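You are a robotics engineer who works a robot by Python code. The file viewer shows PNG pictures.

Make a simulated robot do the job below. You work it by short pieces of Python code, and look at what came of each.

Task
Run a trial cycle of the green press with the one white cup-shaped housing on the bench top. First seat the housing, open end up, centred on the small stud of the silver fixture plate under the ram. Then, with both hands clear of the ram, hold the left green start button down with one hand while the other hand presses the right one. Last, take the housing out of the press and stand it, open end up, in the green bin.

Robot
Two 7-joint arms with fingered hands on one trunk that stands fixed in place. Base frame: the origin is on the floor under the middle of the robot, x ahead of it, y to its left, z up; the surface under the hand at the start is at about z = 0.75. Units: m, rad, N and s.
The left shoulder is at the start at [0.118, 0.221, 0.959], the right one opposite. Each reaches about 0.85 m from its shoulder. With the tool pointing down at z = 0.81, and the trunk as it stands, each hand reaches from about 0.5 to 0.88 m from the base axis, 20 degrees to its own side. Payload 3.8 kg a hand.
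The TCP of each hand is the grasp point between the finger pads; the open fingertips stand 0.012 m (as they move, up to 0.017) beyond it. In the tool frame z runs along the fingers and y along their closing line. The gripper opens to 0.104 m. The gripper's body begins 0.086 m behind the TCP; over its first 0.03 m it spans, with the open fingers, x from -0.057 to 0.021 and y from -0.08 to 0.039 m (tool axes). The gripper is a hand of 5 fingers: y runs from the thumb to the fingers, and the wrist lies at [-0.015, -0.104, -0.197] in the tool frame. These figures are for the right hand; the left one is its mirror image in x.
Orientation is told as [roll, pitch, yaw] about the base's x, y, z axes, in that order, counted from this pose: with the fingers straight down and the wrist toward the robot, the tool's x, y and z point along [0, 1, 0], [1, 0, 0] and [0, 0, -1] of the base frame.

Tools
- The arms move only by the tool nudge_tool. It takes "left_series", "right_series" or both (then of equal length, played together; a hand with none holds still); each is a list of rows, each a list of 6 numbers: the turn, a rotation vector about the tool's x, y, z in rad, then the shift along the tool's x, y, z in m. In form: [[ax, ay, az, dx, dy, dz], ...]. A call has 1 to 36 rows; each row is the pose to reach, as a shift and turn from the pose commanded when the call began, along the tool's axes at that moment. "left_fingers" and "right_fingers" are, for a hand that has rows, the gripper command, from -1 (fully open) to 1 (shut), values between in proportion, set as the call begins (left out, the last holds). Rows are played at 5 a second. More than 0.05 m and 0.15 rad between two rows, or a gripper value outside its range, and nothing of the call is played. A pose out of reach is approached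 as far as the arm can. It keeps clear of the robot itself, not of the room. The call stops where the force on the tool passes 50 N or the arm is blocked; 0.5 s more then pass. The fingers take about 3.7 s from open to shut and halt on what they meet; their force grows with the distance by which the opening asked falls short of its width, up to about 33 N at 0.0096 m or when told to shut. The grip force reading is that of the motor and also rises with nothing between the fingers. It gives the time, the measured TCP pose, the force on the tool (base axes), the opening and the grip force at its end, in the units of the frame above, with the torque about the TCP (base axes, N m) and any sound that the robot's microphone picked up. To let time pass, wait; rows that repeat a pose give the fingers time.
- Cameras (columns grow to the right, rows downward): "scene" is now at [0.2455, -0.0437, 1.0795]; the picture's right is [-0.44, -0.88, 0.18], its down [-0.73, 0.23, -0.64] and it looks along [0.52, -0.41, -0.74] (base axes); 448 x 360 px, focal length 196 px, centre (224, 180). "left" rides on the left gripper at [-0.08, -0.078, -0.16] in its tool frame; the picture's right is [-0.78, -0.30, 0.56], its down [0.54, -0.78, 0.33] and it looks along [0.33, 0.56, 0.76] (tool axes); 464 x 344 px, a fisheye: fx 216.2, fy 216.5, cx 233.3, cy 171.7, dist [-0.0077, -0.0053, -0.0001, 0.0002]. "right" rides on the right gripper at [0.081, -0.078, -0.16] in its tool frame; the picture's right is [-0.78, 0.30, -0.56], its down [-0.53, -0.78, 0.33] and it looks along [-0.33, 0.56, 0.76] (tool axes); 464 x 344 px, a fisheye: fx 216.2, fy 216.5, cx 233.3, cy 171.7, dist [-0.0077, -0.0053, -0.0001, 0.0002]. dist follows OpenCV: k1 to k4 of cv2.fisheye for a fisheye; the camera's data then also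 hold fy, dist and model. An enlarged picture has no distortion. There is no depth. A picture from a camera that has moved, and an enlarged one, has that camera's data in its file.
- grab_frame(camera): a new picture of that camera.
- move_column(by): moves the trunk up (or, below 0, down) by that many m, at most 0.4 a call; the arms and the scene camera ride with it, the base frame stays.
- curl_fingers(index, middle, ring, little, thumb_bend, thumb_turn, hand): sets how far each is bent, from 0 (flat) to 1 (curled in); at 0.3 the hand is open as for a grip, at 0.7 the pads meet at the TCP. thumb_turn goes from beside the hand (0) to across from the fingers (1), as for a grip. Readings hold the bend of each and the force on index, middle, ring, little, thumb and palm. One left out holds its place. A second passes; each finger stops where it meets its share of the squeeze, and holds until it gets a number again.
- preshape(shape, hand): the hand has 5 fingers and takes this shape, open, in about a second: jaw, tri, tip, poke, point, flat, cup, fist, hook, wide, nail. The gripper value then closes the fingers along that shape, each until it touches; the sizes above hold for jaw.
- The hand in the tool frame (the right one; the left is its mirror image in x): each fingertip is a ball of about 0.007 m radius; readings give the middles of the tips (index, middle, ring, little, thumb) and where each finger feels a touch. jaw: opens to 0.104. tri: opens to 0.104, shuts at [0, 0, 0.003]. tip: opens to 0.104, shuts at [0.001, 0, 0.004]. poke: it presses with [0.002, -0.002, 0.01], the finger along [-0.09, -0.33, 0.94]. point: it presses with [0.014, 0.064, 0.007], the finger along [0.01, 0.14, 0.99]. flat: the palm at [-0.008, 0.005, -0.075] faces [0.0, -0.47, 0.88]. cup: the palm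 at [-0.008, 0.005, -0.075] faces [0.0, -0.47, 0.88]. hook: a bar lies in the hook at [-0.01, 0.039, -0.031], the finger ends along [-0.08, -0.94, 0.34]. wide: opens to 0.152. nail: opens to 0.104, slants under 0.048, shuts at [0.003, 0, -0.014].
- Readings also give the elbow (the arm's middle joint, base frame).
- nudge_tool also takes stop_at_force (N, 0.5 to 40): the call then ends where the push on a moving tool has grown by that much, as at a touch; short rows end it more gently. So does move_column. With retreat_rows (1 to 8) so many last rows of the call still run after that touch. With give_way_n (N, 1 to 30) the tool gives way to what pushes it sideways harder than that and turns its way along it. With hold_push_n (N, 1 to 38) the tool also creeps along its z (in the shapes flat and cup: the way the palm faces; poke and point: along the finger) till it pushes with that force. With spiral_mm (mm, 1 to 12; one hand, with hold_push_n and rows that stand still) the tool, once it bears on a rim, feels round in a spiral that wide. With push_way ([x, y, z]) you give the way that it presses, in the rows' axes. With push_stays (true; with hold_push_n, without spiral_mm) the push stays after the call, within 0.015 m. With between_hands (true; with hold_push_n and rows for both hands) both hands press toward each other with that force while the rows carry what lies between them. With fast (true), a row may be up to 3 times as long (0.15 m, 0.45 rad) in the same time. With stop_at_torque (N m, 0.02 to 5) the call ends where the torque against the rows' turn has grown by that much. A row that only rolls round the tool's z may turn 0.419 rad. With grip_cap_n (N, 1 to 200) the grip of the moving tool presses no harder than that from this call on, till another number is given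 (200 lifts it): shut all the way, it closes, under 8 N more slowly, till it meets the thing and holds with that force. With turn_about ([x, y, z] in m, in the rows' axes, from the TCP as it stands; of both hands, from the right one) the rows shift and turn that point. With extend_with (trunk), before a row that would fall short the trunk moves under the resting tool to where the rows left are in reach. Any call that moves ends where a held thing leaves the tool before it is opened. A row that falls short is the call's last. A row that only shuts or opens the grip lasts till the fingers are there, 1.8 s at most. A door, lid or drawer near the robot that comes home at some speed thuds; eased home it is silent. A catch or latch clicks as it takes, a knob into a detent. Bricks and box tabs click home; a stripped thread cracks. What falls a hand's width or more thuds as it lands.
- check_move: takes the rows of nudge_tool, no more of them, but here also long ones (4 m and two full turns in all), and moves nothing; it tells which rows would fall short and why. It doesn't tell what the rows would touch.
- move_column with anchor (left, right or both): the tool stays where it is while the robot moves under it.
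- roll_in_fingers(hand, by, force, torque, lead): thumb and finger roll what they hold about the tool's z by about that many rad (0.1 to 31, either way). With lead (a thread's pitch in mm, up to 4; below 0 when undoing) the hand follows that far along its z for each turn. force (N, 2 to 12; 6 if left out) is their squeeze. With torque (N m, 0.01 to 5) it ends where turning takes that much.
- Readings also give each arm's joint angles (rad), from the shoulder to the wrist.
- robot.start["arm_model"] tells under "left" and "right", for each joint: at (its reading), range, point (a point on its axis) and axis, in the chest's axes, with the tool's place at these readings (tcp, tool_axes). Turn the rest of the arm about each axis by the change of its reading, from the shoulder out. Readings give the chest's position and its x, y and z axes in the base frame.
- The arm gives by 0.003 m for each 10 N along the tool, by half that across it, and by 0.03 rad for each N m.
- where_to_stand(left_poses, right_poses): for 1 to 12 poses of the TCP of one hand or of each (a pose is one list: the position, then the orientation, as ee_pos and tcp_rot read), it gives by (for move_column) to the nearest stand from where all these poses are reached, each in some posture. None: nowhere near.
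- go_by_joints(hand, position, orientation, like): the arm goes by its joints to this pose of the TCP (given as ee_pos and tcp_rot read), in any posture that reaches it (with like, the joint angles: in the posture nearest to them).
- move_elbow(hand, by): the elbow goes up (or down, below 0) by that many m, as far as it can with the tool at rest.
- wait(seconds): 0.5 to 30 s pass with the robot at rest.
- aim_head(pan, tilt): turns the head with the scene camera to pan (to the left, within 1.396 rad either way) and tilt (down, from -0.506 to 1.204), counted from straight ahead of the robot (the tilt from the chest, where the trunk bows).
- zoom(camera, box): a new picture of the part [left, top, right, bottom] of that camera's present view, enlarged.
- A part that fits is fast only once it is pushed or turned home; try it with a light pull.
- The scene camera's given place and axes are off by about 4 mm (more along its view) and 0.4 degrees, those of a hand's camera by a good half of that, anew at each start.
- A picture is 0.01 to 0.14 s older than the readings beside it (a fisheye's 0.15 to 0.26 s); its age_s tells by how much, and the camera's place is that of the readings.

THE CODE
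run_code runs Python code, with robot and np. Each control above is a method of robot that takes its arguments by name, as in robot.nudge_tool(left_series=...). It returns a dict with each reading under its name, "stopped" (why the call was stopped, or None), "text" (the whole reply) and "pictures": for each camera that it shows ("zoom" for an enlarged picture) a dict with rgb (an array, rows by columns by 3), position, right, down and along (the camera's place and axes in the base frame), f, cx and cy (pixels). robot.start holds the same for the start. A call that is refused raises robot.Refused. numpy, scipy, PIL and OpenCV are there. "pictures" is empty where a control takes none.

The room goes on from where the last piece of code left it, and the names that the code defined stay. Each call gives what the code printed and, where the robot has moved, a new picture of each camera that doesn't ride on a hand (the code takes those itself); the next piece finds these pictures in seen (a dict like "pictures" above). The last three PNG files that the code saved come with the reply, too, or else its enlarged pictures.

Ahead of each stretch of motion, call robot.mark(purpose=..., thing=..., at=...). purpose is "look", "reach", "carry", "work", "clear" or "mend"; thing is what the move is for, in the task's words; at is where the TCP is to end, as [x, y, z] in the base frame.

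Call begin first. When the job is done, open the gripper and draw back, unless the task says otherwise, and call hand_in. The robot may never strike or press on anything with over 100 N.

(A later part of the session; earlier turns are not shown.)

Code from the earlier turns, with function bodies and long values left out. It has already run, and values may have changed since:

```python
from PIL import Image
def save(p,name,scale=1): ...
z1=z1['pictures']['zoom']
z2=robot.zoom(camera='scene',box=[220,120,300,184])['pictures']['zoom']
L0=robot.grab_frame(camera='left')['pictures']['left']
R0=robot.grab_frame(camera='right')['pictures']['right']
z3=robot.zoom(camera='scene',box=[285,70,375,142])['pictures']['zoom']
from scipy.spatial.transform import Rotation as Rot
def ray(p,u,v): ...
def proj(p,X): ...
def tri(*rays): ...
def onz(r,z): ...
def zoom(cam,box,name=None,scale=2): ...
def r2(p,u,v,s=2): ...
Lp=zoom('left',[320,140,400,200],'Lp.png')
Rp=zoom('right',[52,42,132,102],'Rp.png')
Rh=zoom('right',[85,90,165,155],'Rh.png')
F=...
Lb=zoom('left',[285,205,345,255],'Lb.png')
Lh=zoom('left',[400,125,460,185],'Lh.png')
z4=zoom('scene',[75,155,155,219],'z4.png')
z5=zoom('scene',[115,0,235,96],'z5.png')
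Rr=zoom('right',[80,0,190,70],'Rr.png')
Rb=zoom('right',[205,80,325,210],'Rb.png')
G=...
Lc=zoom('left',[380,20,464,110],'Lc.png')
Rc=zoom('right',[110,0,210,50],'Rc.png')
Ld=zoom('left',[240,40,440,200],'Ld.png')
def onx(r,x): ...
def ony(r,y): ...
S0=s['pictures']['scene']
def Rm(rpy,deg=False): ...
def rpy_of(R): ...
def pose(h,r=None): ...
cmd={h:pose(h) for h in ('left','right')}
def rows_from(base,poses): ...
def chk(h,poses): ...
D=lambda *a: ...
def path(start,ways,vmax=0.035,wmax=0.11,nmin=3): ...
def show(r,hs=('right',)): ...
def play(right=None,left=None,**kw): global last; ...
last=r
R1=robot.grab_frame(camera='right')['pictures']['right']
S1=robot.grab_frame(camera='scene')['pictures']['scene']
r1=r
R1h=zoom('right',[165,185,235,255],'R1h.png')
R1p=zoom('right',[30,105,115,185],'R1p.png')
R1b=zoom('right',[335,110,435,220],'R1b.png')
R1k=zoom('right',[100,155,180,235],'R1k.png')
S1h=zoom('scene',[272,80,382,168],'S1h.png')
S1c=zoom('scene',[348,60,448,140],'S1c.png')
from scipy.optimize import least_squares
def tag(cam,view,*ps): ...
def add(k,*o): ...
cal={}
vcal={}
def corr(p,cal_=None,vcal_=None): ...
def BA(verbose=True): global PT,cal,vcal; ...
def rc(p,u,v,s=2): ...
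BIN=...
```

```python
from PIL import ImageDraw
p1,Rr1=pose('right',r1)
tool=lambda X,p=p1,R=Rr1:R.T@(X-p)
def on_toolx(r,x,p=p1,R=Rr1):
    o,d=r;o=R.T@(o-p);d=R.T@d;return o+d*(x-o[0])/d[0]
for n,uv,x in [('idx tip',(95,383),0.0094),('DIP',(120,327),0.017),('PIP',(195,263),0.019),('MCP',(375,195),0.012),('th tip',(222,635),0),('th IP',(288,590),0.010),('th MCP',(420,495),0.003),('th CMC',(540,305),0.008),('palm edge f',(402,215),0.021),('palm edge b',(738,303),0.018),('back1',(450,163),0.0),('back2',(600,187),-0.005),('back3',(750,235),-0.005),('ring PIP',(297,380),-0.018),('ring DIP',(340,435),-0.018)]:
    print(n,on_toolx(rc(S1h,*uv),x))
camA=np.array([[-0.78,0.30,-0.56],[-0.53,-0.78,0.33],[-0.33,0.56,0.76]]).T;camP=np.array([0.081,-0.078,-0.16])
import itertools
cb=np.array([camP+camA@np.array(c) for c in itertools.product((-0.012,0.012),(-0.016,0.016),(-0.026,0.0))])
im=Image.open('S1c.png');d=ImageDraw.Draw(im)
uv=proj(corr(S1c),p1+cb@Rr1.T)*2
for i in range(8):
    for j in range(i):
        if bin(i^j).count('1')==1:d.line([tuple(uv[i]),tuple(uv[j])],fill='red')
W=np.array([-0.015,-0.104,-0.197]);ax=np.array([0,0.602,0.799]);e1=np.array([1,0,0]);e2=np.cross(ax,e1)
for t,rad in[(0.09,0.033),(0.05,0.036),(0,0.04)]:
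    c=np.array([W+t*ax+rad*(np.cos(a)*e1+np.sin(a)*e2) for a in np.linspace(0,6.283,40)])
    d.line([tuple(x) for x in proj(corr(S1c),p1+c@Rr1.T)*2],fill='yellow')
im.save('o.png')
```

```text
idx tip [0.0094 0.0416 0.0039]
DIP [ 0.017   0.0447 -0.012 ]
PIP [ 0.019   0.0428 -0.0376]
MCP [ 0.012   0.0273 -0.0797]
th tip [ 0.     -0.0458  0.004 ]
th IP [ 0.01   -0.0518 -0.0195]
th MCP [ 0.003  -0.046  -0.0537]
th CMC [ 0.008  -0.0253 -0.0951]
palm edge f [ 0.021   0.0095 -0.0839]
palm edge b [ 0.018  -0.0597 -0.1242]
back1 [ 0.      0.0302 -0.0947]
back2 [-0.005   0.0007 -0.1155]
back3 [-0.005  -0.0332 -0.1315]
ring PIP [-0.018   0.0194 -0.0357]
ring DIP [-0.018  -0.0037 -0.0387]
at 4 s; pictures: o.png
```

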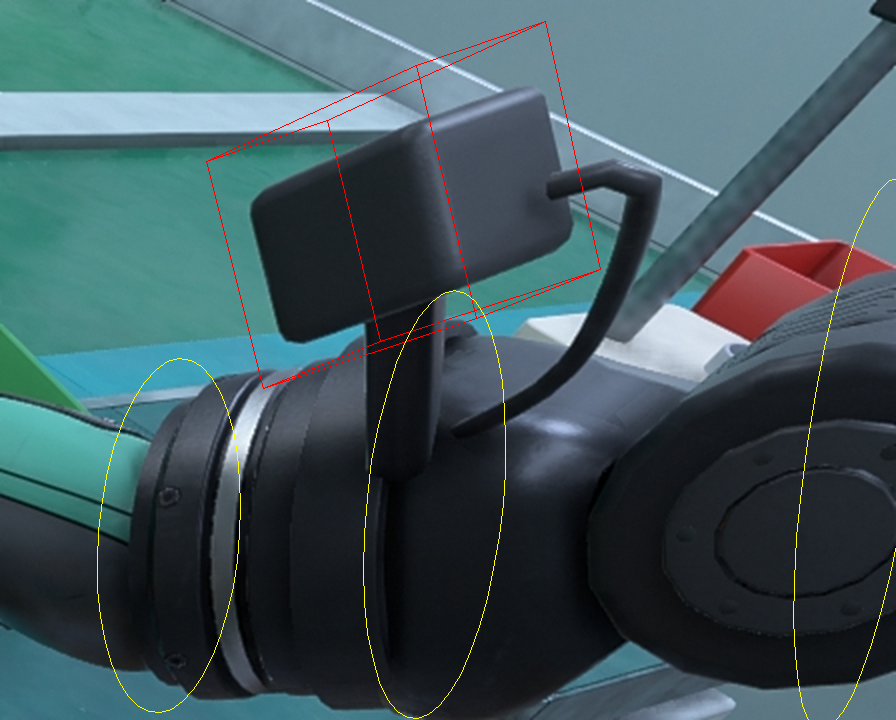

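```python
def cap(a,b,r,n=6): return [np.r_[np.array(a)+(np.array(b)-np.array(a))*t,r] for t in np.linspace(0,1,n)]
def hand_model(gap=0.07,left=False):
    yt=gap/2+0.0075;k=(yt-0.044)
    M={}
    M['fingers']=sum([cap((x,yt,0.0035),(x,0.046+0.75*k,-0.012),0.008,3)+cap((x,0.046+0.75*k,-0.012),(x,0.044+0.4*k,-0.038),0.009,4)+cap((x,0.044+0.4*k,-0.038),(x,0.028,-0.08),0.011) for x in(0.0095,-0.009)],[])
    M['thumb']=cap((0,-yt,0.003),(0,-0.052-0.75*k,-0.02),0.009,4)+cap((0,-0.052-0.75*k,-0.02),(0.003,-0.046-0.4*k,-0.054),0.011)+cap((0.003,-0.046-0.4*k,-0.054),(0.006,-0.025,-0.095),0.018)
    M['curled']=sum([cap((x,0.026,-0.08),(x+0.002,0.019,-0.036),0.01)+cap((x+0.002,0.019,-0.036),(x+0.004,-0.006,-0.04),0.009) for x in(-0.028,-0.047)],[])
    M['palm']=sum([cap((x,0.018,-0.087),(x*0.85-0.003,-0.05,-0.124),0.017,10) for x in(0.006,-0.01,-0.026,-0.042)],[])
    M['wrist']=cap(W+0.078*ax,W+0.04*ax,0.035)+cap(W+0.03*ax,W,0.042)
    M['cam']=[np.r_[c,0.001] for c in cb]+cap(camP-0.012*camA[:,2],W+0.05*ax,0.007,10)+[np.r_[camP-0.035*camA[:,2],0.005]]
    M={k:np.array(v) for k,v in M.items()}
    if left:
        for v in M.values():v[:,0]*=-1
    return M
def sbox(lo,hi):
    lo=np.array(lo);hi=np.array(hi);c=(lo+hi)/2;h=(hi-lo)/2
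    def f(P):
        q=abs(P-c)-h;return np.linalg.norm(np.maximum(q,0),axis=1)+np.minimum(q.max(1),0)
    return f
def scyl(x,y,z0,z1,r):
    def f(P):
        q=np.c_[np.hypot(P[:,0]-x,P[:,1]-y)-r,abs(P[:,2]-(z0+z1)/2)-(z1-z0)/2];return np.linalg.norm(np.maximum(q,0),axis=1)+np.minimum(q.max(1),0)
    return f
def scap(a,b,r):
    a=np.array(a);b=np.array(b)
    def f(P):
        t=np.clip((P-a)@(b-a)/((b-a)@(b-a)),0,1);return np.linalg.norm(P-a-t[:,None]*(b-a),axis=1)-r
    return f
for k in('ram_tip','setscrew'):print(k,tri(*[rc(*a) for a in G[k]]))
for uv in [(490,530),(541,535),(471,412),(566,428),(453,318),(585,342),(603,25),(655,10)]: print(uv,onx(rc(z5,*uv),0.557))
print('screw',tri(rc(Lc,703,725),rc(Rr,344,43)),tri(rc(Lh,207,240),rc(Rr,147,36)))
ENV={'bench':sbox((0.452,-2,0.7),(1.5,2,0.749)),'base':sbox((0.465,-0.251,0.7),(0.66,-0.052,0.789)),'plate':sbox((0.527,-0.2095,0.7),(0.594,-0.1016,0.7985)),
'boltR':scyl(0.56,-0.1947,0.79,0.8065,0.007),'boltL':scyl(0.56,-0.1162,0.79,0.8065,0.007),
'boxR':sbox((0.473,-0.321,0.7),(0.544,-0.252,0.792)),'boxL':sbox((0.467,-0.049,0.7),(0.538,0.02,0.792)),'btnR':scyl(0.508,-0.2864,0.79,0.808,0.015),'btnL':scyl(0.502,-0.0144,0.79,0.808,0.015),
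'ram1':scyl(0.557,-0.1544,0.946,1.0,0.005),'ram2':scyl(0.557,-0.1544,0.968,1.0,0.009),'ram3':scyl(0.557,-0.1544,0.986,1.06,0.014),'collar':scyl(0.557,-0.1544,1.035,1.06,0.024),'setscrew':scap((0.557,-0.1544,0.998),(0.541,-0.184,0.998),0.006),
'head':sbox((0.484,-0.215,1.048),(0.75,-0.09,1.6)),'headtop':sbox((0.484,-0.225,1.1),(0.75,-0.078,1.6)),'ctl':sbox((0.475,-0.31,1.073),(0.59,-0.225,1.3)),'column':sbox((0.66,-0.225,0.7),(0.8,-0.08,1.2)),
'socket':sbox((0.64,-0.595,0.82),(0.72,-0.5,0.93)),'post':sbox((0.68,-0.58,0.7),(0.76,-0.51,2)),'regulator':sbox((0.6,-0.62,1.0),(0.72,-0.48,1.3))}
def clear(poses,gap=0.07,left=False,top=6,skip=()):
    M=hand_model(gap,left);out={}
    for i,(p,R) in enumerate(poses):
        for k,v in M.items():
            if k in skip: continue
            P=np.array(p)+v[:,:3]@R.T
            for e,f in ENV.items():
                dmin=(f(P)-v[:,3]).min()
                if dmin<out.get((k,e),(9,))[0]:out[(k,e)]=(round(float(dmin),4),i)
    print(sorted(out.items(),key=lambda a:a[1])[:top])
for o in [(25,-8,-15),(25,-5,-15),(25,0,-15),(20,-8,-15),(12,-10,-10),(10,-12,-10),(15,-10,0),(15,-10,-20)]:
    R=D(*o);print(o)
    off=np.array([0,0,0.026])-0.0033*R[:,2]
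    clear([(np.array([0.4897,-0.36,0.748])+off,R)],top=3)
    clear([(np.array([0.5567,-0.1544,0.798+h])+off,R) for h in(0,0.014)],gap=0.05,top=7)
```

```text
ram_tip (array([ 0.5566, -0.1548,  0.9467]), [0.0002, 0.0002])
setscrew (array([ 0.5418, -0.185 ,  0.997 ]), [0.0004, 0.0004])
(490, 530) [ 0.557  -0.1493  0.9473]
(541, 535) [ 0.557  -0.1604  0.9462]
(471, 412) [ 0.557  -0.1453  0.969 ]
(566, 428) [ 0.557  -0.1648  0.9666]
(453, 318) [ 0.557  -0.1418  0.9845]
(585, 342) [ 0.557  -0.1679  0.9818]
(603, 25) [ 0.557  -0.1681  1.0286]
(655, 10) [ 0.557  -0.1774  1.0316]
screw (array([ 0.485 , -0.2356,  1.085 ]), [0.0003, 0.0003]) (array([ 0.4857, -0.196 ,  1.0578]), [0.0003, 0.0003])
(25, -8, -15)
[(('thumb', 'bench'), (0.0106, 0)), (('fingers', 'bench'), (0.019, 0)), (('thumb', 'boxR'), (0.0281, 0))]
[(('thumb', 'plate'), (0.0123, 0)), (('fingers', 'plate'), (0.0181, 0)), (('palm', 'ram1'), (0.0188, 1)), (('thumb', 'base'), (0.0217, 0)), (('fingers', 'ram1'), (0.0255, 1)), (('fingers', 'boltR'), (0.0258, 0)), (('fingers', 'base'), (0.0276, 0))]
(25, -5, -15)
[(('thumb', 'bench'), (0.0128, 0)), (('fingers', 'bench'), (0.0167, 0)), (('thumb', 'boxR'), (0.0282, 0))]
[(('thumb', 'plate'), (0.014, 0)), (('fingers', 'plate'), (0.0164, 0)), (('cam', 'head'), (0.0187, 1)), (('palm', 'ram1'), (0.0188, 1)), (('thumb', 'base'), (0.0234, 0)), (('fingers', 'boltR'), (0.0249, 0)), (('fingers', 'base'), (0.0259, 0))]
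(25, 0, -15)
[(('fingers', 'bench'), (0.013, 0)), (('thumb', 'bench'), (0.0165, 0)), (('thumb', 'boxR'), (0.0282, 0))]
[(('cam', 'head'), (0.0007, 1)), (('fingers', 'plate'), (0.0135, 0)), (('thumb', 'plate'), (0.0168, 0)), (('palm', 'ram1'), (0.0192, 1)), (('wrist', 'head'), (0.0209, 1)), (('fingers', 'base'), (0.023, 0)), (('fingers', 'boltR'), (0.0235, 0))]
(20, -8, -15)
[(('thumb', 'bench'), (0.0106, 0)), (('fingers', 'bench'), (0.0197, 0)), (('thumb', 'boxR'), (0.028, 0))]
[(('palm', 'ram1'), (0.0109, 1)), (('thumb', 'plate'), (0.0123, 0)), (('fingers', 'plate'), (0.0188, 0)), (('fingers', 'ram1'), (0.02, 1)), (('thumb', 'base'), (0.0218, 0)), (('palm', 'ram2'), (0.0252, 1)), (('cam', 'head'), (0.0255, 1))]
(12, -10, -10)
[(('thumb', 'bench'), (0.0093, 0)), (('fingers', 'bench'), (0.0223, 0)), (('fingers', 'boxR'), (0.029, 0))]
[(('palm', 'ram1'), (0.0006, 1)), (('thumb', 'plate'), (0.0112, 0)), (('fingers', 'ram1'), (0.0123, 1)), (('palm', 'ram2'), (0.0187, 1)), (('thumb', 'base'), (0.0206, 0)), (('fingers', 'plate'), (0.0211, 0)), (('thumb', 'ram1'), (0.0246, 1))]
(10, -12, -10)
[(('thumb', 'bench'), (0.0078, 0)), (('fingers', 'bench'), (0.0241, 0)), (('fingers', 'boxR'), (0.0289, 0))]
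[(('palm', 'ram1'), (-0.0001, 1)), (('thumb', 'plate'), (0.0101, 0)), (('fingers', 'ram1'), (0.0102, 1)), (('palm', 'ram2'), (0.0189, 1)), (('thumb', 'base'), (0.0195, 0)), (('fingers', 'plate'), (0.0225, 0)), (('thumb', 'ram1'), (0.027, 1))]
(15, -10, 0)
[(('thumb', 'bench'), (0.0094, 0)), (('fingers', 'boxR'), (0.0218, 0)), (('fingers', 'bench'), (0.0219, 0))]
[(('palm', 'ram1'), (0.0042, 1)), (('thumb', 'plate'), (0.0113, 0)), (('fingers', 'ram1'), (0.014, 1)), (('thumb', 'base'), (0.0206, 0)), (('fingers', 'plate'), (0.0207, 0)), (('palm', 'ram2'), (0.021, 1)), (('thumb', 'ram1'), (0.0266, 1))]
(15, -10, -20)
[(('thumb', 'bench'), (0.009, 0)), (('fingers', 'bench'), (0.0219, 0)), (('thumb', 'boxR'), (0.0246, 0))]
[(('palm', 'ram1'), (0.0043, 1)), (('thumb', 'plate'), (0.0111, 0)), (('fingers', 'ram1'), (0.0141, 1)), (('thumb', 'base'), (0.0206, 0)), (('fingers', 'plate'), (0.0207, 0)), (('palm', 'ram2'), (0.021, 1)), (('fingers', 'boltR'), (0.0245, 0))]
at 4 s; pictures: none, as the robot has not moved
```

```python
Rg=D(25,-6,-15)
g=np.array([0.4900,-0.3600,0.748+0.027])-0.0033*Rg[:,2]
robot.mark(purpose='reach',thing='white housing',at=g.tolist())
ps=path(cmd['right'],[(g,Rg)],vmax=0.015)
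r=play(right=ps)
rg0=r
R2=robot.grab_frame(camera='right')['pictures']['right'];save(R2,'R2.png',2)
R2h=zoom('right',[185,150,295,290],'R2h.png');tag('right','r2',R2,R2h)
S2h=zoom('scene',[240,120,320,184],'S2h.png');tag('scene','s2',S2h)
```

```text
t 5.6 stopped None
  right ee_pos [0.4893, -0.3607, 0.7789]
  right tcp_rot [0.437, -0.099, -0.261]
  right contact_force [-0.4, -0.5, -1.1]
  right torque [0.03, -0.02, 0.01]
  right finger_gap 0.0727
  right gripper_force 0.1
  right bend [0.42, 0.42, 0.95, 0.96, 0.43, 0.99]
  right finger forces [0.0, 0.1, 0.0, 0.0, 0.0, 0.1]
  right fingertips [[0.0094, 0.044, 0.0032], [-0.0093, 0.0431, 0.0036], [-0.0254, -0.0066, -0.0551], [-0.0373, -0.0087, -0.0623], [-0.0002, -0.0449, 0.0031]]
  right joint angles [-0.77, 1.114, 1.19, 2.313, 1.326, -0.836, 0.735]
  right elbow [0.0277, -0.4977, 0.9067]
  right joints allow a turn about the tool's z of [2.269, -3.491]
at 6 s; pictures: scene, R2.png, R2h.png, S2h.png
```

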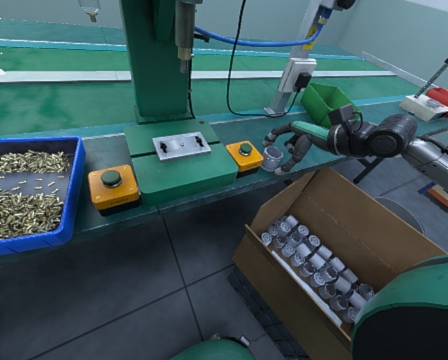

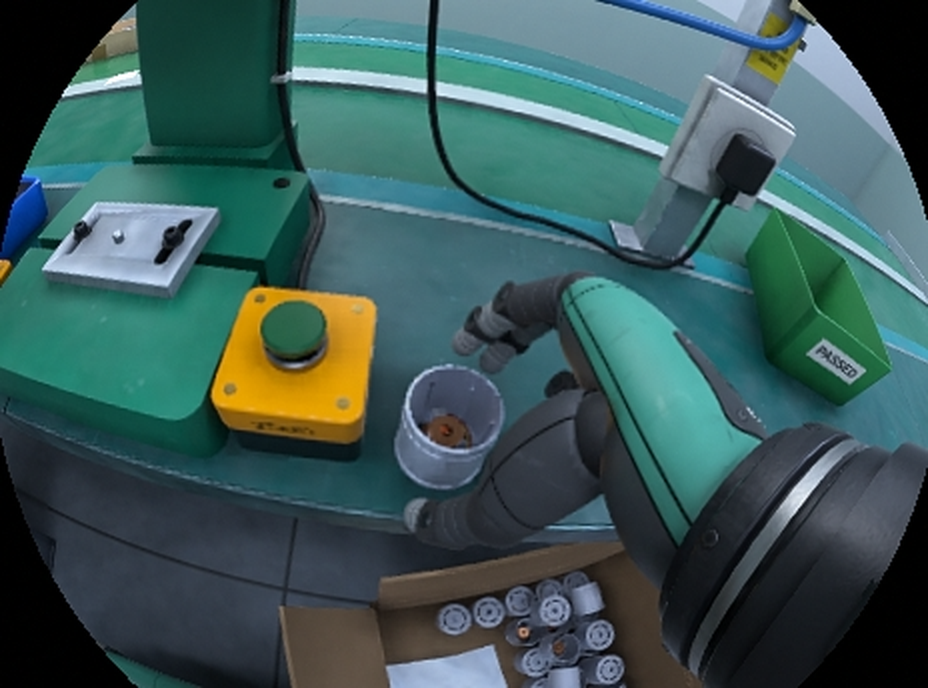

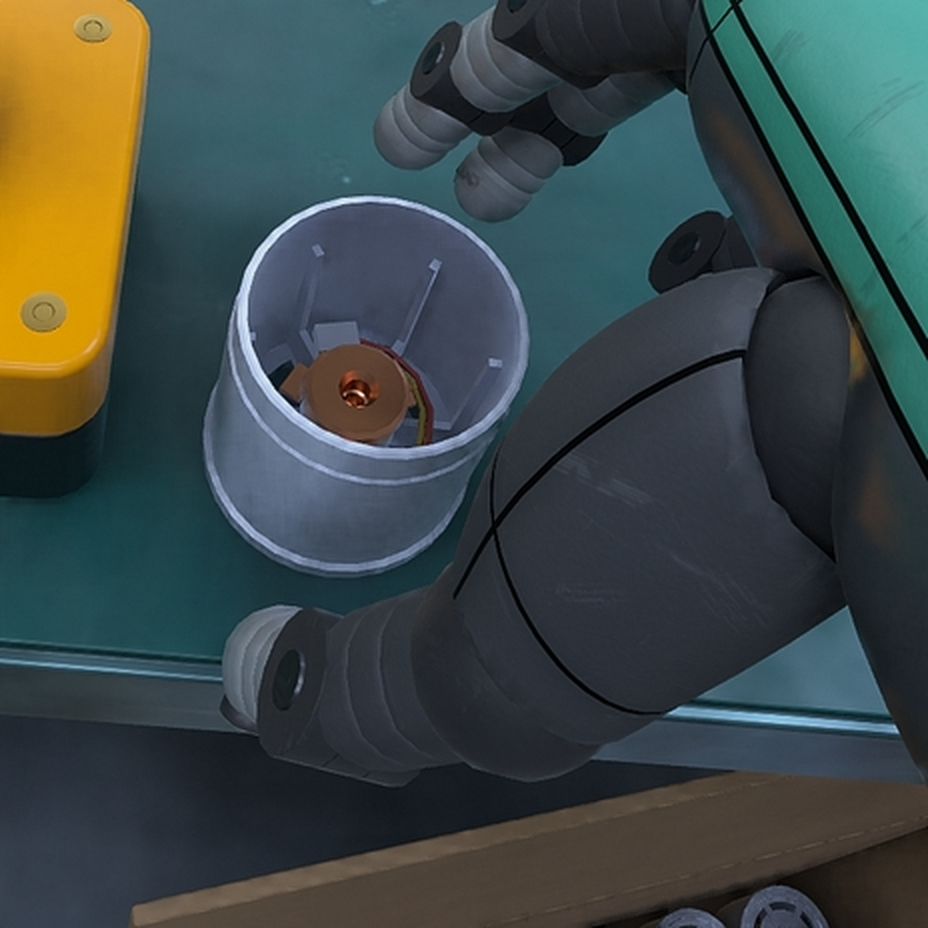

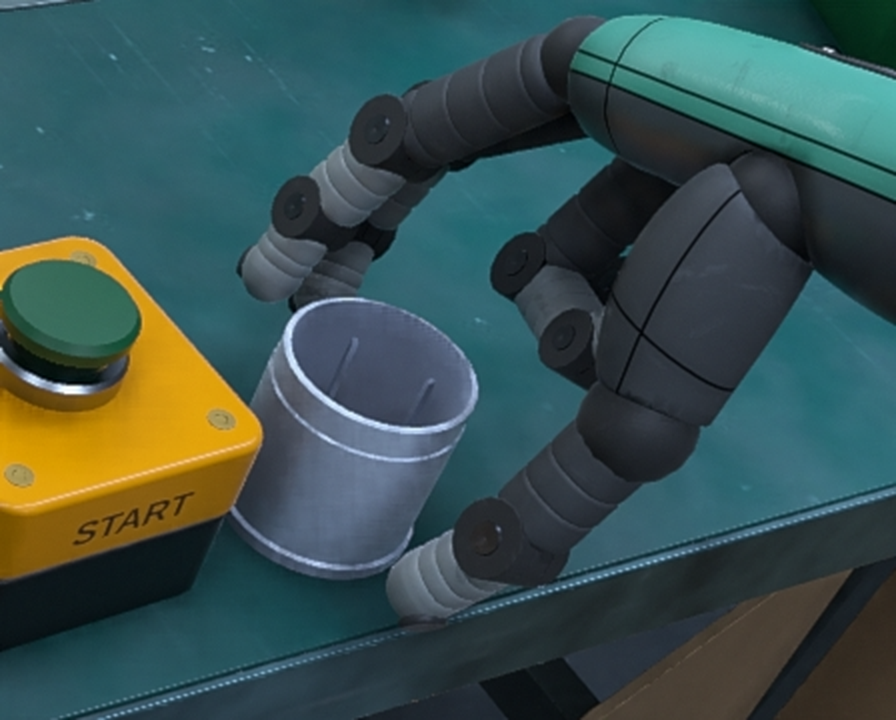

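```python
add('housing_in',(R2h,359,389));add('scrR_FR',(R2h,43,312),(S2h,221,419));add('scrR_BR',(R2h,93,27));add('scrR_FL',(S2h,19,475))
BA(False);print(PT['housing_in'],PT['stud_top'])
p,R=pose('right');T=p+np.array(last['right_fingertips'])@R.T
print(T,proj(corr(R2h),T)*2,proj(corr(S2h),T)*2)
r=play(right=[cmd['right']],right_fingers=1,grip_cap_n=16)
print(r['text'][:300])
R3h=zoom('right',[185,150,295,290],'R3h.png');tag('right','r3',R3h)
S3h=zoom('scene',[240,120,320,184],'S3h.png');tag('scene','s3',S3h)
```

```text
rms 0.44780762638654037 max 1.9488929820429557
scene [ 0.0021  0.0014  0.0032  0.0003 -0.0077 -0.0014]
left [-0.001   0.0002 -0.0023  0.0003 -0.0007  0.0009]
right [ 0.0022 -0.0009 -0.0006 -0.0027 -0.0001  0.0002]
[ 0.4901 -0.3598  0.7683] [ 0.5566 -0.1541  0.8052]
[[ 0.534  -0.3624  0.7843]
 [ 0.5296 -0.3786  0.776 ]
 [ 0.4673 -0.4028  0.8172]
 [ 0.4615 -0.4156  0.8185]
 [ 0.4467 -0.3482  0.7716]] [[403.2543 113.8197]
 [483.2004 175.7585]
 [759.883  421.1523]
 [870.1168 472.5249]
 [260.3204 660.4049]] [[269.6504 256.6513]
 [323.7763 286.0945]
 [650.1704 305.2425]
 [715.0078 308.3285]
 [421.1652 578.6269]]
t 8.0 stopped None
  right ee_pos [0.4895, -0.3608, 0.7789]
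  right tcp_rot [0.437, -0.101, -0.261]
  right contact_force [-0.1, -0.8, 0.9]
  right torque [-0.05, 0.04, 0.0]
  right finger_gap 0.0357
  right gripper_force 15.8
  right bend [0.56, 0.58, 0.99, 1.0, 0.55, 1.0]
  right finger forces [8.3, 7.3, 0.0, 0.1, 14.5, 0.0]
  right fingertips [[0.0084, 0.025, 0.0044], [-0.0092, 0.0227, 0.0037], [-0.0247, -0.0074, -0.0608], [-0.0357, -0.0071, -0.0672], [0.0, -0.0266, 0.0027]]
  right joint angles [-0.771, 1.114, 1.19, 2.311, 1.326, -0.836, 0.735]
  right elbow [0.0267, -0.4932, 0.907]
  left_mean force [0.07, -0.06, 0.1]
  right_mean force [0.01, -0.07, 0.09]
  right_touch [[0.0068, 0.0209, 0.0036], [-0.0078, 0.0199, 0.0045], None, None, [0.002, -0.0225, 0.0047]]
  right joints allow a turn about the tool's z of [2.269, -3.491]
time: 8.0
left_ee_pos: [0.4976, -0.0072, 1.0789]
left_tcp_rot: [0.001, 0.001, 0.001]
left_contact_force: [0.6, 1.0, -0.9]
left_mean force: [0.07, -0.06, 0.1]
left_torque: [-0.02, 0.0, 0.02]
left_finger_gap: 0.1038
left_gripper_force: 0.1
left_shape: jaw
left_bend: [0.3, 0.3, 0.3, 0.3, 0.3, 0.97]
lef
at 8 s; pictures: scene, R3h.png, S3h.png
```

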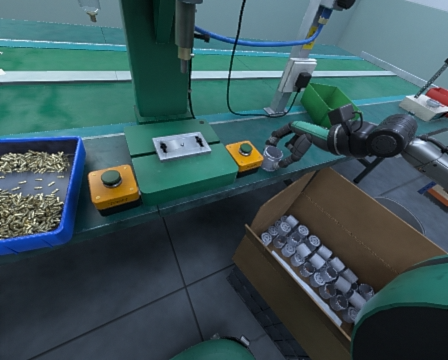

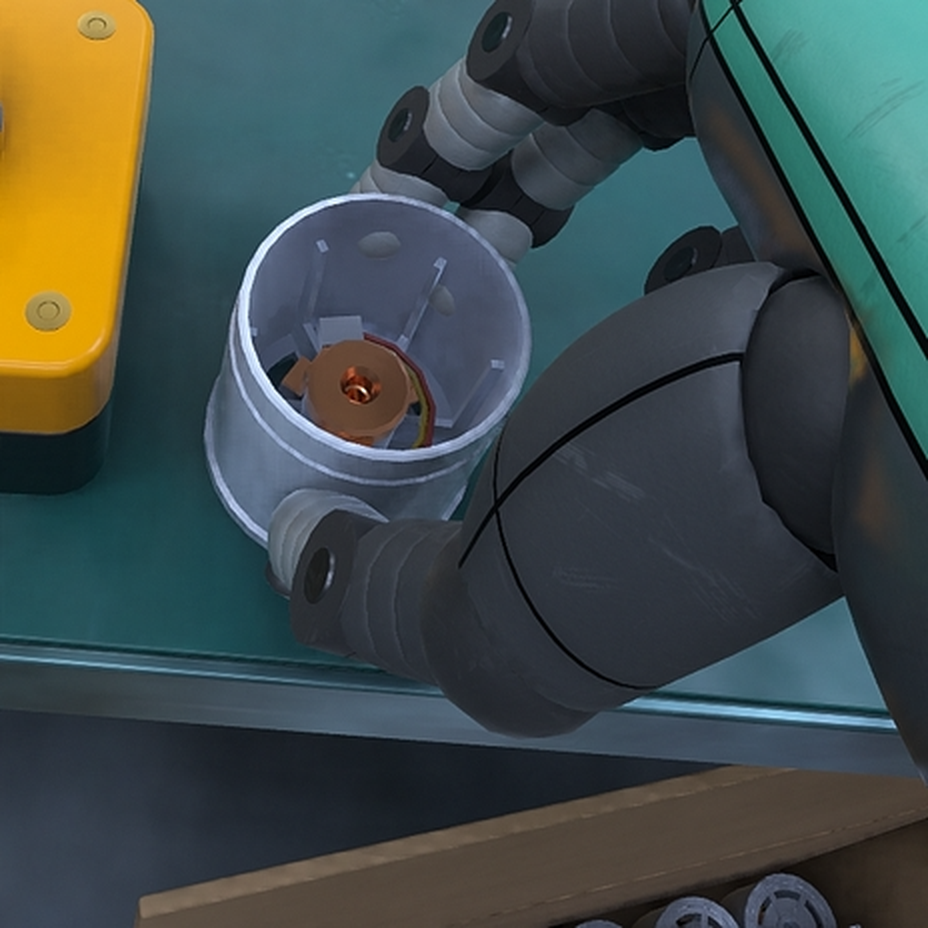

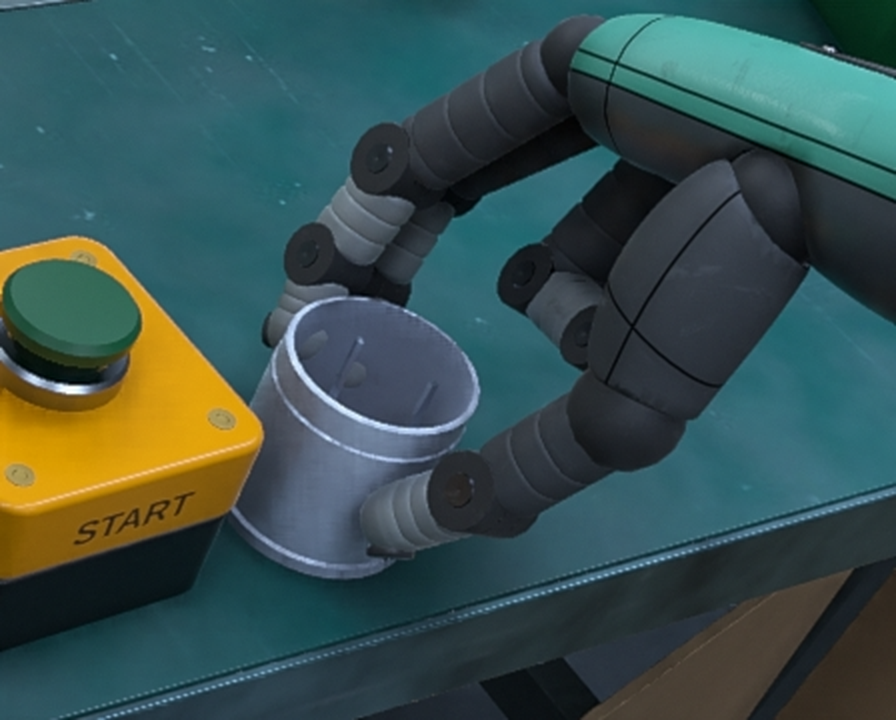

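```python
rgr=r
pg,Rgm=pose('right',rgr)
hb=np.array([0.4901,-0.3598,0.7485]);off=cmd['right'][0]-hb
ways=[(np.array(b)+off,Rg) for b in[(0.493,-0.359,0.80),(0.52,-0.325,0.83),(0.554,-0.22,0.824),(0.5566,-0.1541,0.8135)]]
ps=path(cmd['right'],ways,vmax=0.026)
print(len(ps));clear(ps,gap=0.04,top=8)
def hclear(bs):
    out={}
    for i,b in enumerate(bs):
        P=np.array([b+[rr*np.cos(a),rr*np.sin(a),h] for a in np.linspace(0,6.28,24) for rr in(0.01,0.023) for h in(0,0.02,0.045)])
        for e,f in ENV.items():
            d=f(P).min()
            if d<out.get(e,(9,))[0]:out[e]=(round(float(d),4),i)
    print(sorted(out.items(),key=lambda a:a[1])[:6])
hclear([p-off for p,_ in ps]);chk('right',ps)
```

```text
16
[(('cam', 'head'), (0.0144, 10)), (('palm', 'ram1'), (0.0176, 15)), (('thumb', 'bench'), (0.0225, 0)), (('thumb', 'boxR'), (0.0242, 1)), (('cam', 'ctl'), (0.0248, 9)), (('fingers', 'bench'), (0.025, 0)), (('fingers', 'ram1'), (0.0257, 15)), (('fingers', 'boxR'), (0.0296, 0))]
[('bench', (0.0076, 0)), ('boltR', (0.0094, 14)), ('boltL', (0.011, 15)), ('plate', (0.015, 15)), ('boxR', (0.0155, 2)), ('btnR', (0.0199, 8))]
every row is in reach
right fingertips at the last pose, as now bent (base frame): [[0.581, -0.154, 0.845], [0.576, -0.168, 0.838], [0.531, -0.199, 0.887], [0.528, -0.211, 0.887], [0.53, -0.148, 0.837]]
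at 8 s; pictures: scene
```

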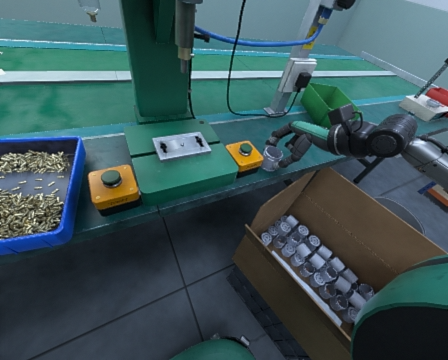

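```python
ways=[(np.array(b)+off,Rg) for b in[(0.492,-0.359,0.80),(0.505,-0.325,0.83),(0.532,-0.21,0.824),(0.5566,-0.1541,0.8135)]]
ps=path(cmd['right'],ways,vmax=0.026)
clear(ps,gap=0.04,top=4);hclear([p-off for p,_ in ps])
robot.mark(purpose='carry',thing='white housing',at=(np.array([0.5566,-0.1541,0.7985])+off).tolist())
r=play(right=ps);r4=r
R4=robot.grab_frame(camera='right')['pictures']['right'];save(R4,'R4.png',2)
R4h=zoom('right',[150,140,310,290],'R4h.png');tag('right','r4',R4,R4h)
S4h=zoom('scene',[140,100,230,172],'S4h.png');tag('scene','s4',S4h)
L4p=zoom('left',[320,140,400,200],'L4p.png');tag('left','l4',L4p)
```

```text
[(('palm', 'ram1'), (0.0176, 15)), (('thumb', 'bench'), (0.0222, 0)), (('cam', 'head'), (0.0223, 15)), (('thumb', 'boxR'), (0.0242, 1))]
[('bench', (0.0073, 0)), ('boltR', (0.0099, 14)), ('boltL', (0.011, 15)), ('plate', (0.015, 15)), ('boxR', (0.0155, 2)), ('btnR', (0.0199, 8))]
t 11.7 stopped None
  right ee_pos [0.5555, -0.1554, 0.8431]
  right tcp_rot [0.437, -0.099, -0.261]
  right contact_force [-0.6, 0.1, -0.9]
  right torque [0.01, 0.04, -0.04]
  right finger_gap 0.0352
  right gripper_force 15.9
  right bend [0.56, 0.58, 1.0, 1.0, 0.55, 1.0]
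  right finger forces [7.9, 7.3, 0.1, 0.1, 14.5, 0.1]
  right fingertips [[0.0084, 0.025, 0.0044], [-0.0092, 0.0227, 0.0037], [-0.0244, -0.0037, -0.0642], [-0.0373, -0.0049, -0.0704], [0.0, -0.0266, 0.0027]]
  right joint angles [-0.689, 1.885, 1.239, 2.34, 1.052, -1.049, 1.649]
  right elbow [0.2264, -0.4893, 1.0009]
  right_touch [[0.0068, 0.0202, 0.0027], [-0.0082, 0.0186, 0.0036], None, None, [0.001, -0.0226, 0.0036]]
  right joints allow a turn about the tool's z of [1.745, -0.698]
at 12 s; pictures: scene, R4h.png, S4h.png, L4p.png
```

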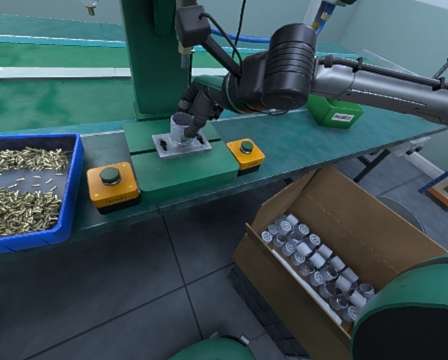

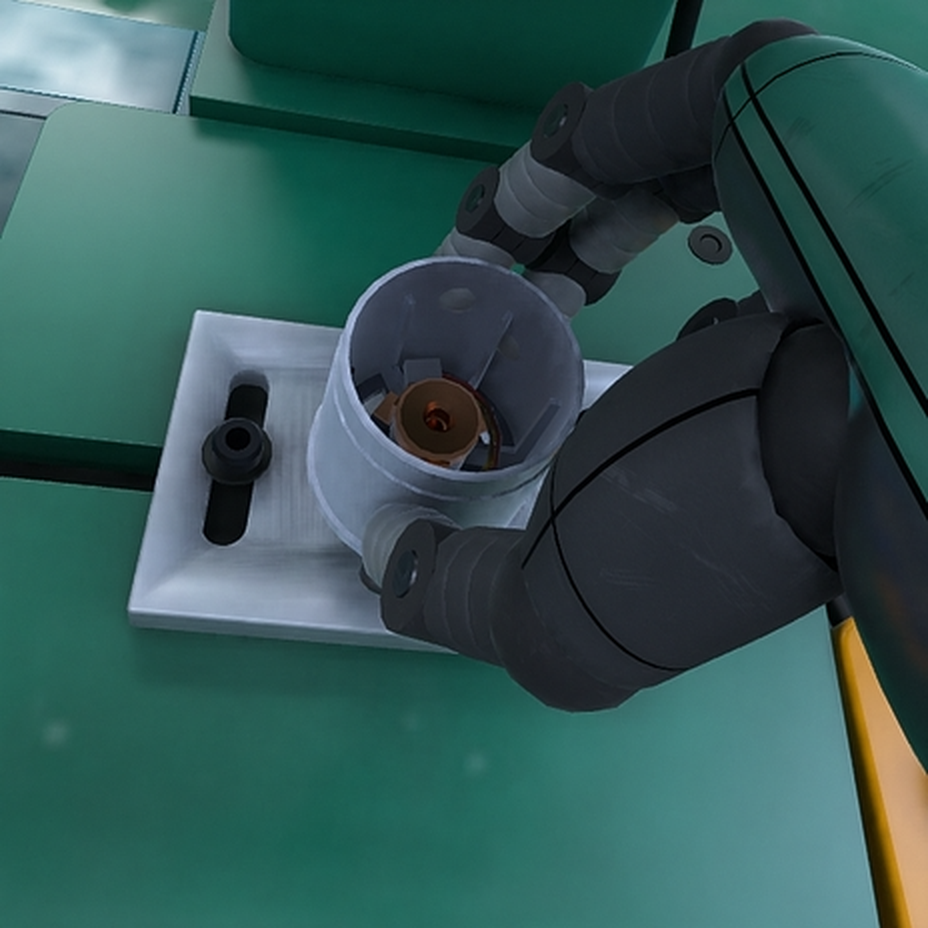

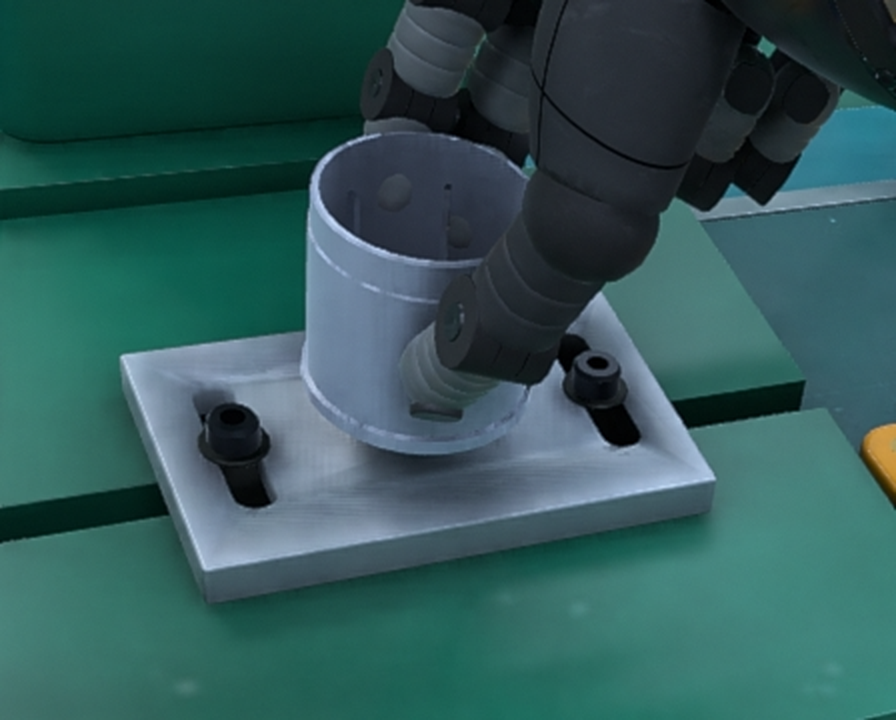

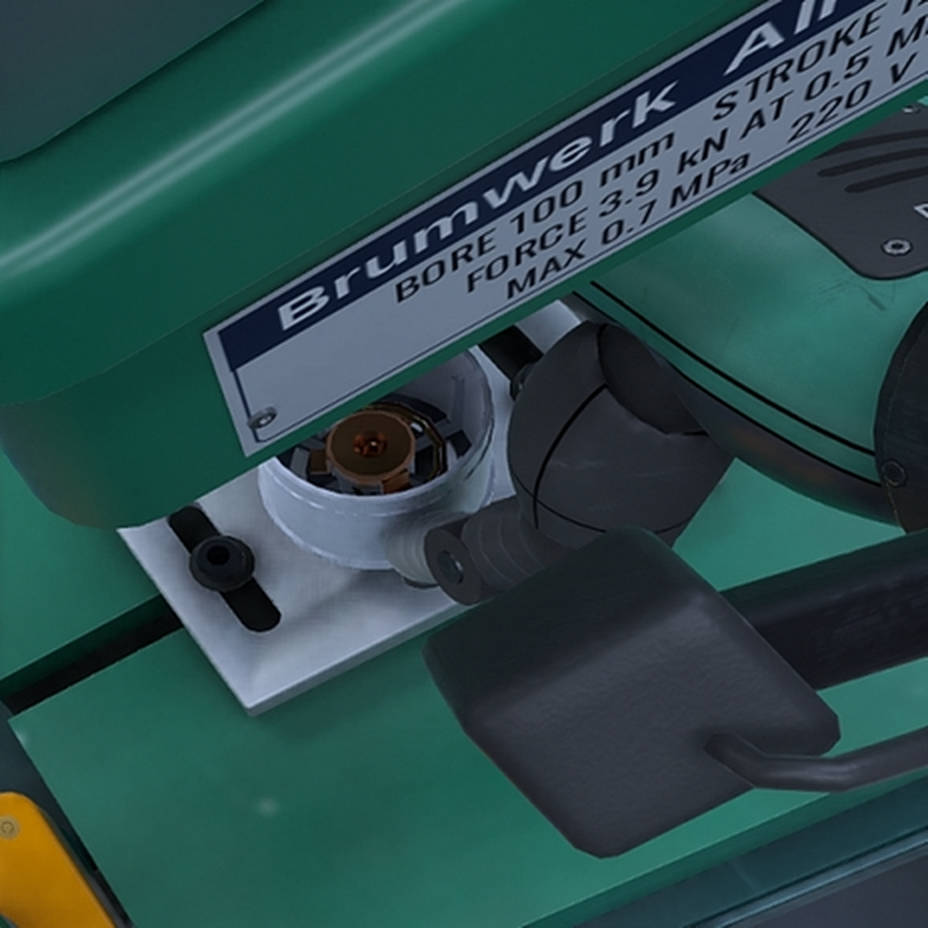

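```python
add('plate_FL',(R4h,128,611),(S4h,204,571),(L4p,248,708));add('plate_BL',(R4h,196,310),(S4h,120,356));add('boltL',(R4h,238,438),(S4h,232,416),(L4p,218,555))
add('plate_FR',(S4h,715,479));add('boltR',(S4h,597,362));add('slotR',(S4h,826,408))
add('h_in4',(R4h,437,415),(L4p,371,443))
BA()
def circ(c,rad,n=(0,0,1),m=60):
    n=np.array(n,float);n/=np.linalg.norm(n);a=np.cross(n,[0,1,0]);a/=np.linalg.norm(a);b=np.cross(n,a)
    t=np.linspace(0,2*np.pi,m);return np.array(c)+rad*(np.outer(np.cos(t),a)+np.outer(np.sin(t),b))
def overlay(p,name,b,n=(0,0,1),crop=None):
    im=Image.fromarray(p['rgb']);im=im.resize((im.width*2,im.height*2),Image.LANCZOS);d=ImageDraw.Draw(im)
    n=np.array(n,float);n/=np.linalg.norm(n)
    for h,rad in[(0,0.0228),(0.0435,0.0217)]:
        for x in proj(corr(p),circ(np.array(b)+h*n,rad,n))*2+0.5: d.ellipse([x[0]-1,x[1]-1,x[0]+1,x[1]+1],fill='red')
    x=proj(corr(p),np.array(b)+0.0198*n)[0]*2+.5;d.ellipse([x[0]-2,x[1]-2,x[0]+2,x[1]+2],fill='yellow')
    im.save(name)
b4=PT['h_in4']-[0,0,0.0198]
print(b4, pose('right')[0]-(pg-hb))
overlay(R4h,'o1.png',b4);overlay(S4h,'o2.png',b4);overlay(R2h,'o3.png',PT['housing_in']-[0,0,0.0198])
```

```text
rms 0.4536612019032587 max 1.99745772433765
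scene [ 0.0023 -0.      0.0032  0.0004 -0.0062  0.0006]
left [-0.0009 -0.0001 -0.0025  0.0017  0.      0.0022]
right [ 0.0017 -0.002  -0.0022 -0.0045  0.0011  0.0017]
stud_top [ 0.5559 -0.1548  0.8076] [0.0015 0.0011 0.0016]
plate_FL [ 0.5265 -0.1022  0.8012] [0.0015 0.0011 0.0016]
plate_FR [ 0.5265 -0.2095  0.801 ] [0.0015 0.0011 0.0016]
plate_BR [ 0.5927 -0.2095  0.8012] [0.0016 0.0011 0.0016]
plate_BL [ 0.593  -0.1022  0.8012] [0.0016 0.0011 0.0016]
boltL [ 0.5597 -0.1168  0.8093] [0.0015 0.0011 0.0016]
boltR [ 0.5593 -0.1948  0.8094] [0.0015 0.0011 0.0016]
btnR [ 0.5074 -0.286   0.8105] [0.0016 0.0011 0.0017]
scrR_FL [ 0.4804 -0.2624  0.7949] [0.0015 0.0011 0.0016]
scrR_FR [ 0.4828 -0.3122  0.795 ] [0.0015 0.0011 0.0016]
scrR_BL [ 0.5323 -0.2599  0.795 ] [0.0015 0.0011 0.0016]
housing_top [ 0.4884 -0.359   0.7944] [0.0016 0.0012 0.0018]
btnL [ 0.5018 -0.0154  0.8107] [0.0017 0.0013 0.002 ]
scrL_FL [0.4751 0.009  0.795 ] [0.0015 0.0012 0.0016]
scrL_FR [ 0.4767 -0.041   0.795 ] [0.0015 0.0012 0.0016]
scrL_BL [0.527  0.0107 0.795 ] [0.0016 0.0012 0.0016]
scrL_BR [ 0.5286 -0.0393  0.795 ] [0.0016 0.0012 0.0016]
scrR_BR [ 0.5347 -0.3097  0.795 ] [0.0015 0.0011 0.0016]
housing_in [ 0.4892 -0.3594  0.7709] [0.0015 0.0011 0.0017]
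slotR [ 0.5529 -0.2506  0.7916] [0.0015 0.0011 0.0016]
slotL [ 0.5535 -0.053   0.7916] [0.0016 0.0012 0.0016]
label_TR [ 0.552  -0.7316  0.8058] [0.0017 0.002  0.0019]
label_BR [ 0.5531 -0.7323  0.782 ] [0.0018 0.002  0.0019]
label_BL [ 0.5783 -0.6674  0.7816] [0.0018 0.0018 0.0019]
label_TL [ 0.5768 -0.667   0.8057] [0.0026 0.0037 0.0025]
h_in4 [ 0.5562 -0.1537  0.8366] [0.0021 0.0012 0.0036]
[ 0.5562 -0.1537  0.8168] [ 0.5561 -0.1544  0.8127]
at 12 s; pictures: o1.png, o2.png, o3.png
```

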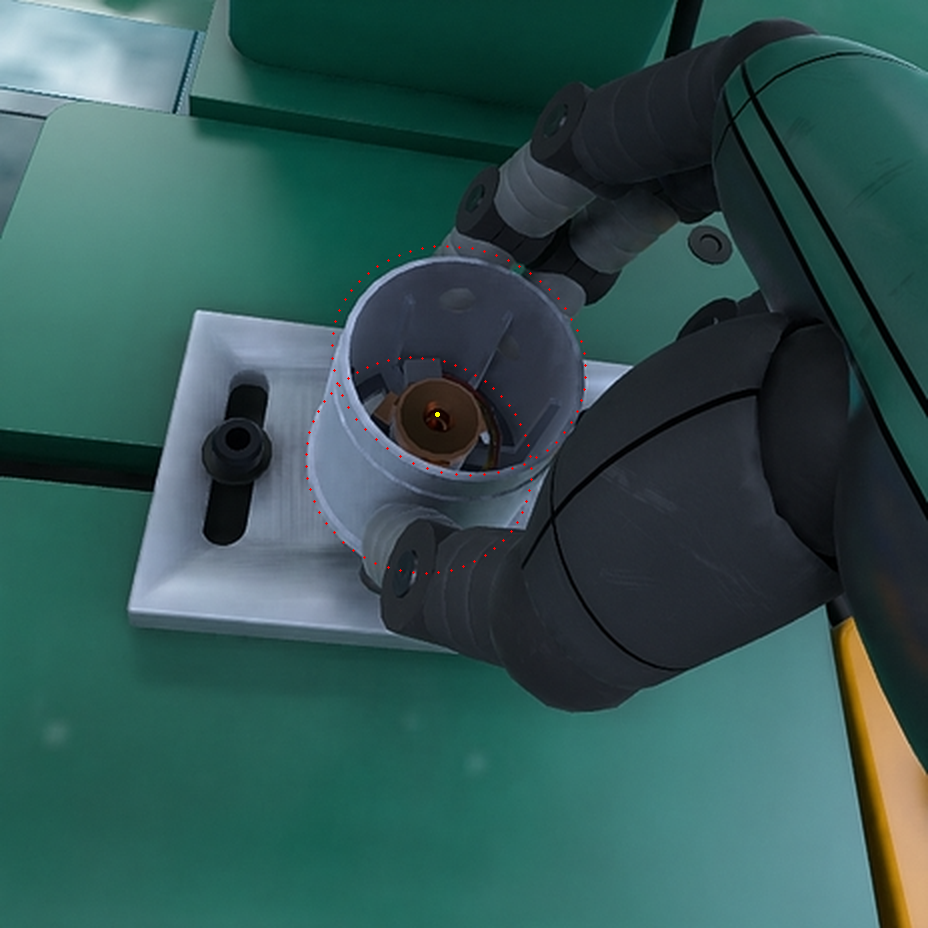

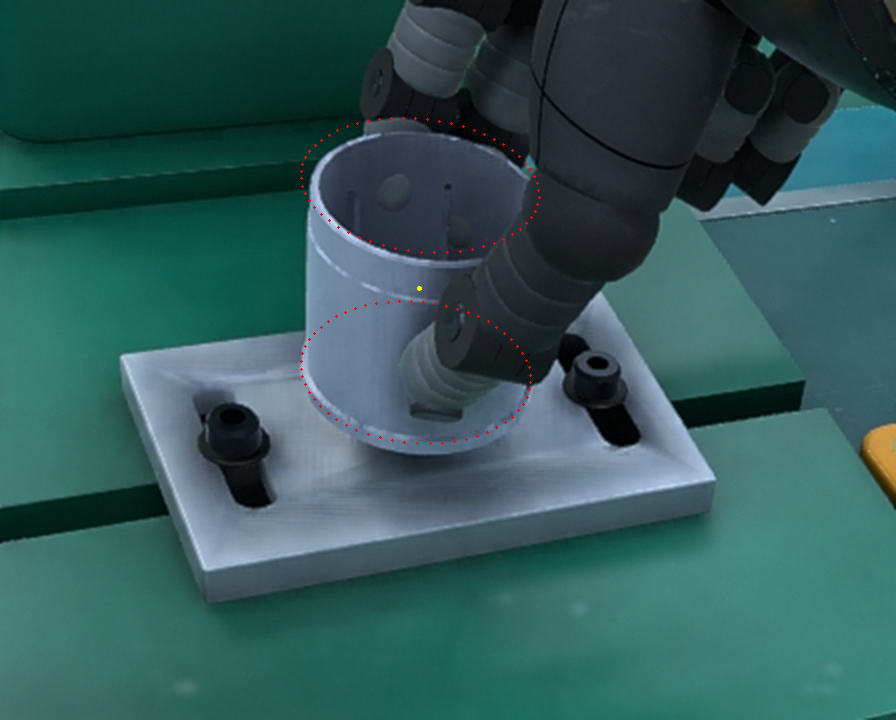

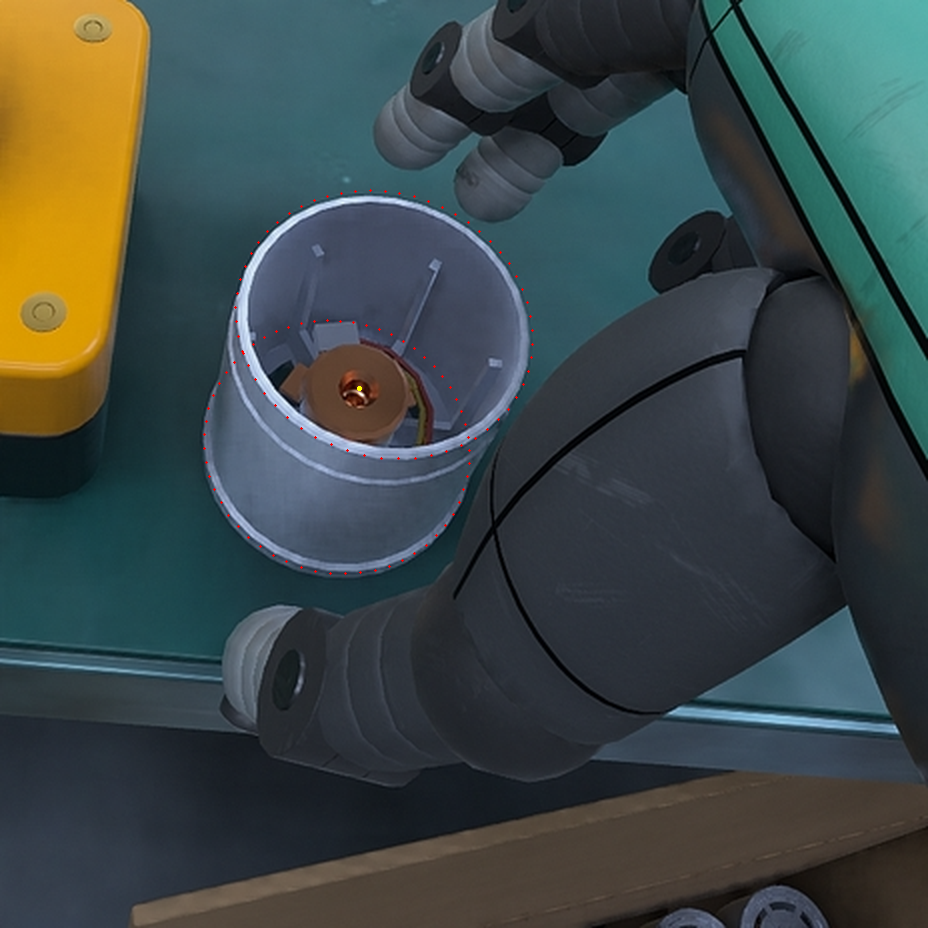

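```python
def edge_res(obs,b,n,sh):
    H,rt,rb,hi=sh;n=np.array([n[0],n[1],1.]);n/=np.linalg.norm(n);res=[]
    for kind,(o,d) in obs:
        if kind=='in':
            res+=list(np.cross(b+hi*n-o,d));continue
        c=b+(H if kind=='top' else 0)*n;rad=rt if kind=='top' else rb
        X=o+d*((c-o)@n)/(d@n);res.append(np.linalg.norm(X-c)-rad)
    return np.array(res)/0.0002
def mk(*L): return [(k,rc(p,*uv)) for p,k,pts in L for uv in pts]
ob0=mk((R1h,'top',[(252,355),(734,355),(490,150),(490,583),(300,235),(670,222),(318,515),(670,517)]),(R1h,'bot',[(450,781),(330,748),(570,750),(260,675)]),(R1h,'in',[(475,467)]),
 (R2h,'top',[(236,315),(529,340),(370,196),(395,459)]),(R2h,'bot',[(340,576),(260,550),(410,557)]),(R2h,'in',[(359,389)]),
 (z2,'top',[(509,335),(705,385),(575,293),(640,430)]),(z2,'bot',[(500,559),(570,576),(615,564)]),(Rh,'top',[(569,610),(751,632),(645,546),(675,694)]),(Lh,'top',[(430,420),(697,420),(565,352),(560,491)]))
so=least_squares(lambda x:edge_res(ob0,x[:3],(0,0),x[3:]),[0.489,-0.359,0.75,0.044,0.0215,0.023,0.02],x_scale=.001);print(so.x,so.fun.std());SH=so.x[3:];hb0=so.x[:3]
ob4=mk((R4h,'top',[(337,360),(583,380),(450,256),(470,481)]),(R4h,'bot',[(307,465),(330,528)]),(R4h,'in',[(437,415)]),(L4p,'in',[(371,443)]),(L4p,'top',[(365,501),(300,488),(470,435)]),(L4p,'bot',[(365,569),(300,546)]),
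 (S4h,'top',[(309,190),(405,131),(450,266),(360,245),(480,143)]),(S4h,'bot',[(430,455),(360,441),(490,443),(320,412)]))
so=least_squares(lambda x:edge_res(ob4,x[:3],x[3:],SH),[0.556,-0.154,0.814,0,0],x_scale=.001);print(so.x,so.fun.round(1));b4=so.x[:3]
print(PT['stud_top']-b4, hb0-pg, b4-pose('right')[0])
overlay(S4h,'o2.png',b4,(*so.x[3:],1))
```

```text
[ 0.4893 -0.3594  0.7498  0.0436  0.0215  0.0227  0.0207] 0.7271092331286357
[ 0.5571 -0.1539  0.8135 -0.0028 -0.01  ] [ -0.5   0.1  -1.9   2.2   0.2  -0.1   1.2  -1.8   0.8  -0.3  -0.2  -0.1
   0.2   2.  -10.    1.8   1.5  -3.2  -0.3   3.3  -3.4   3.7   1.8   0.4
   2.4  -2.1]
[-0.0012 -0.0008 -0.0059] [-0.0002  0.0014 -0.0291] [ 0.0016  0.0015 -0.0296]
at 12 s; pictures: o2.png
```

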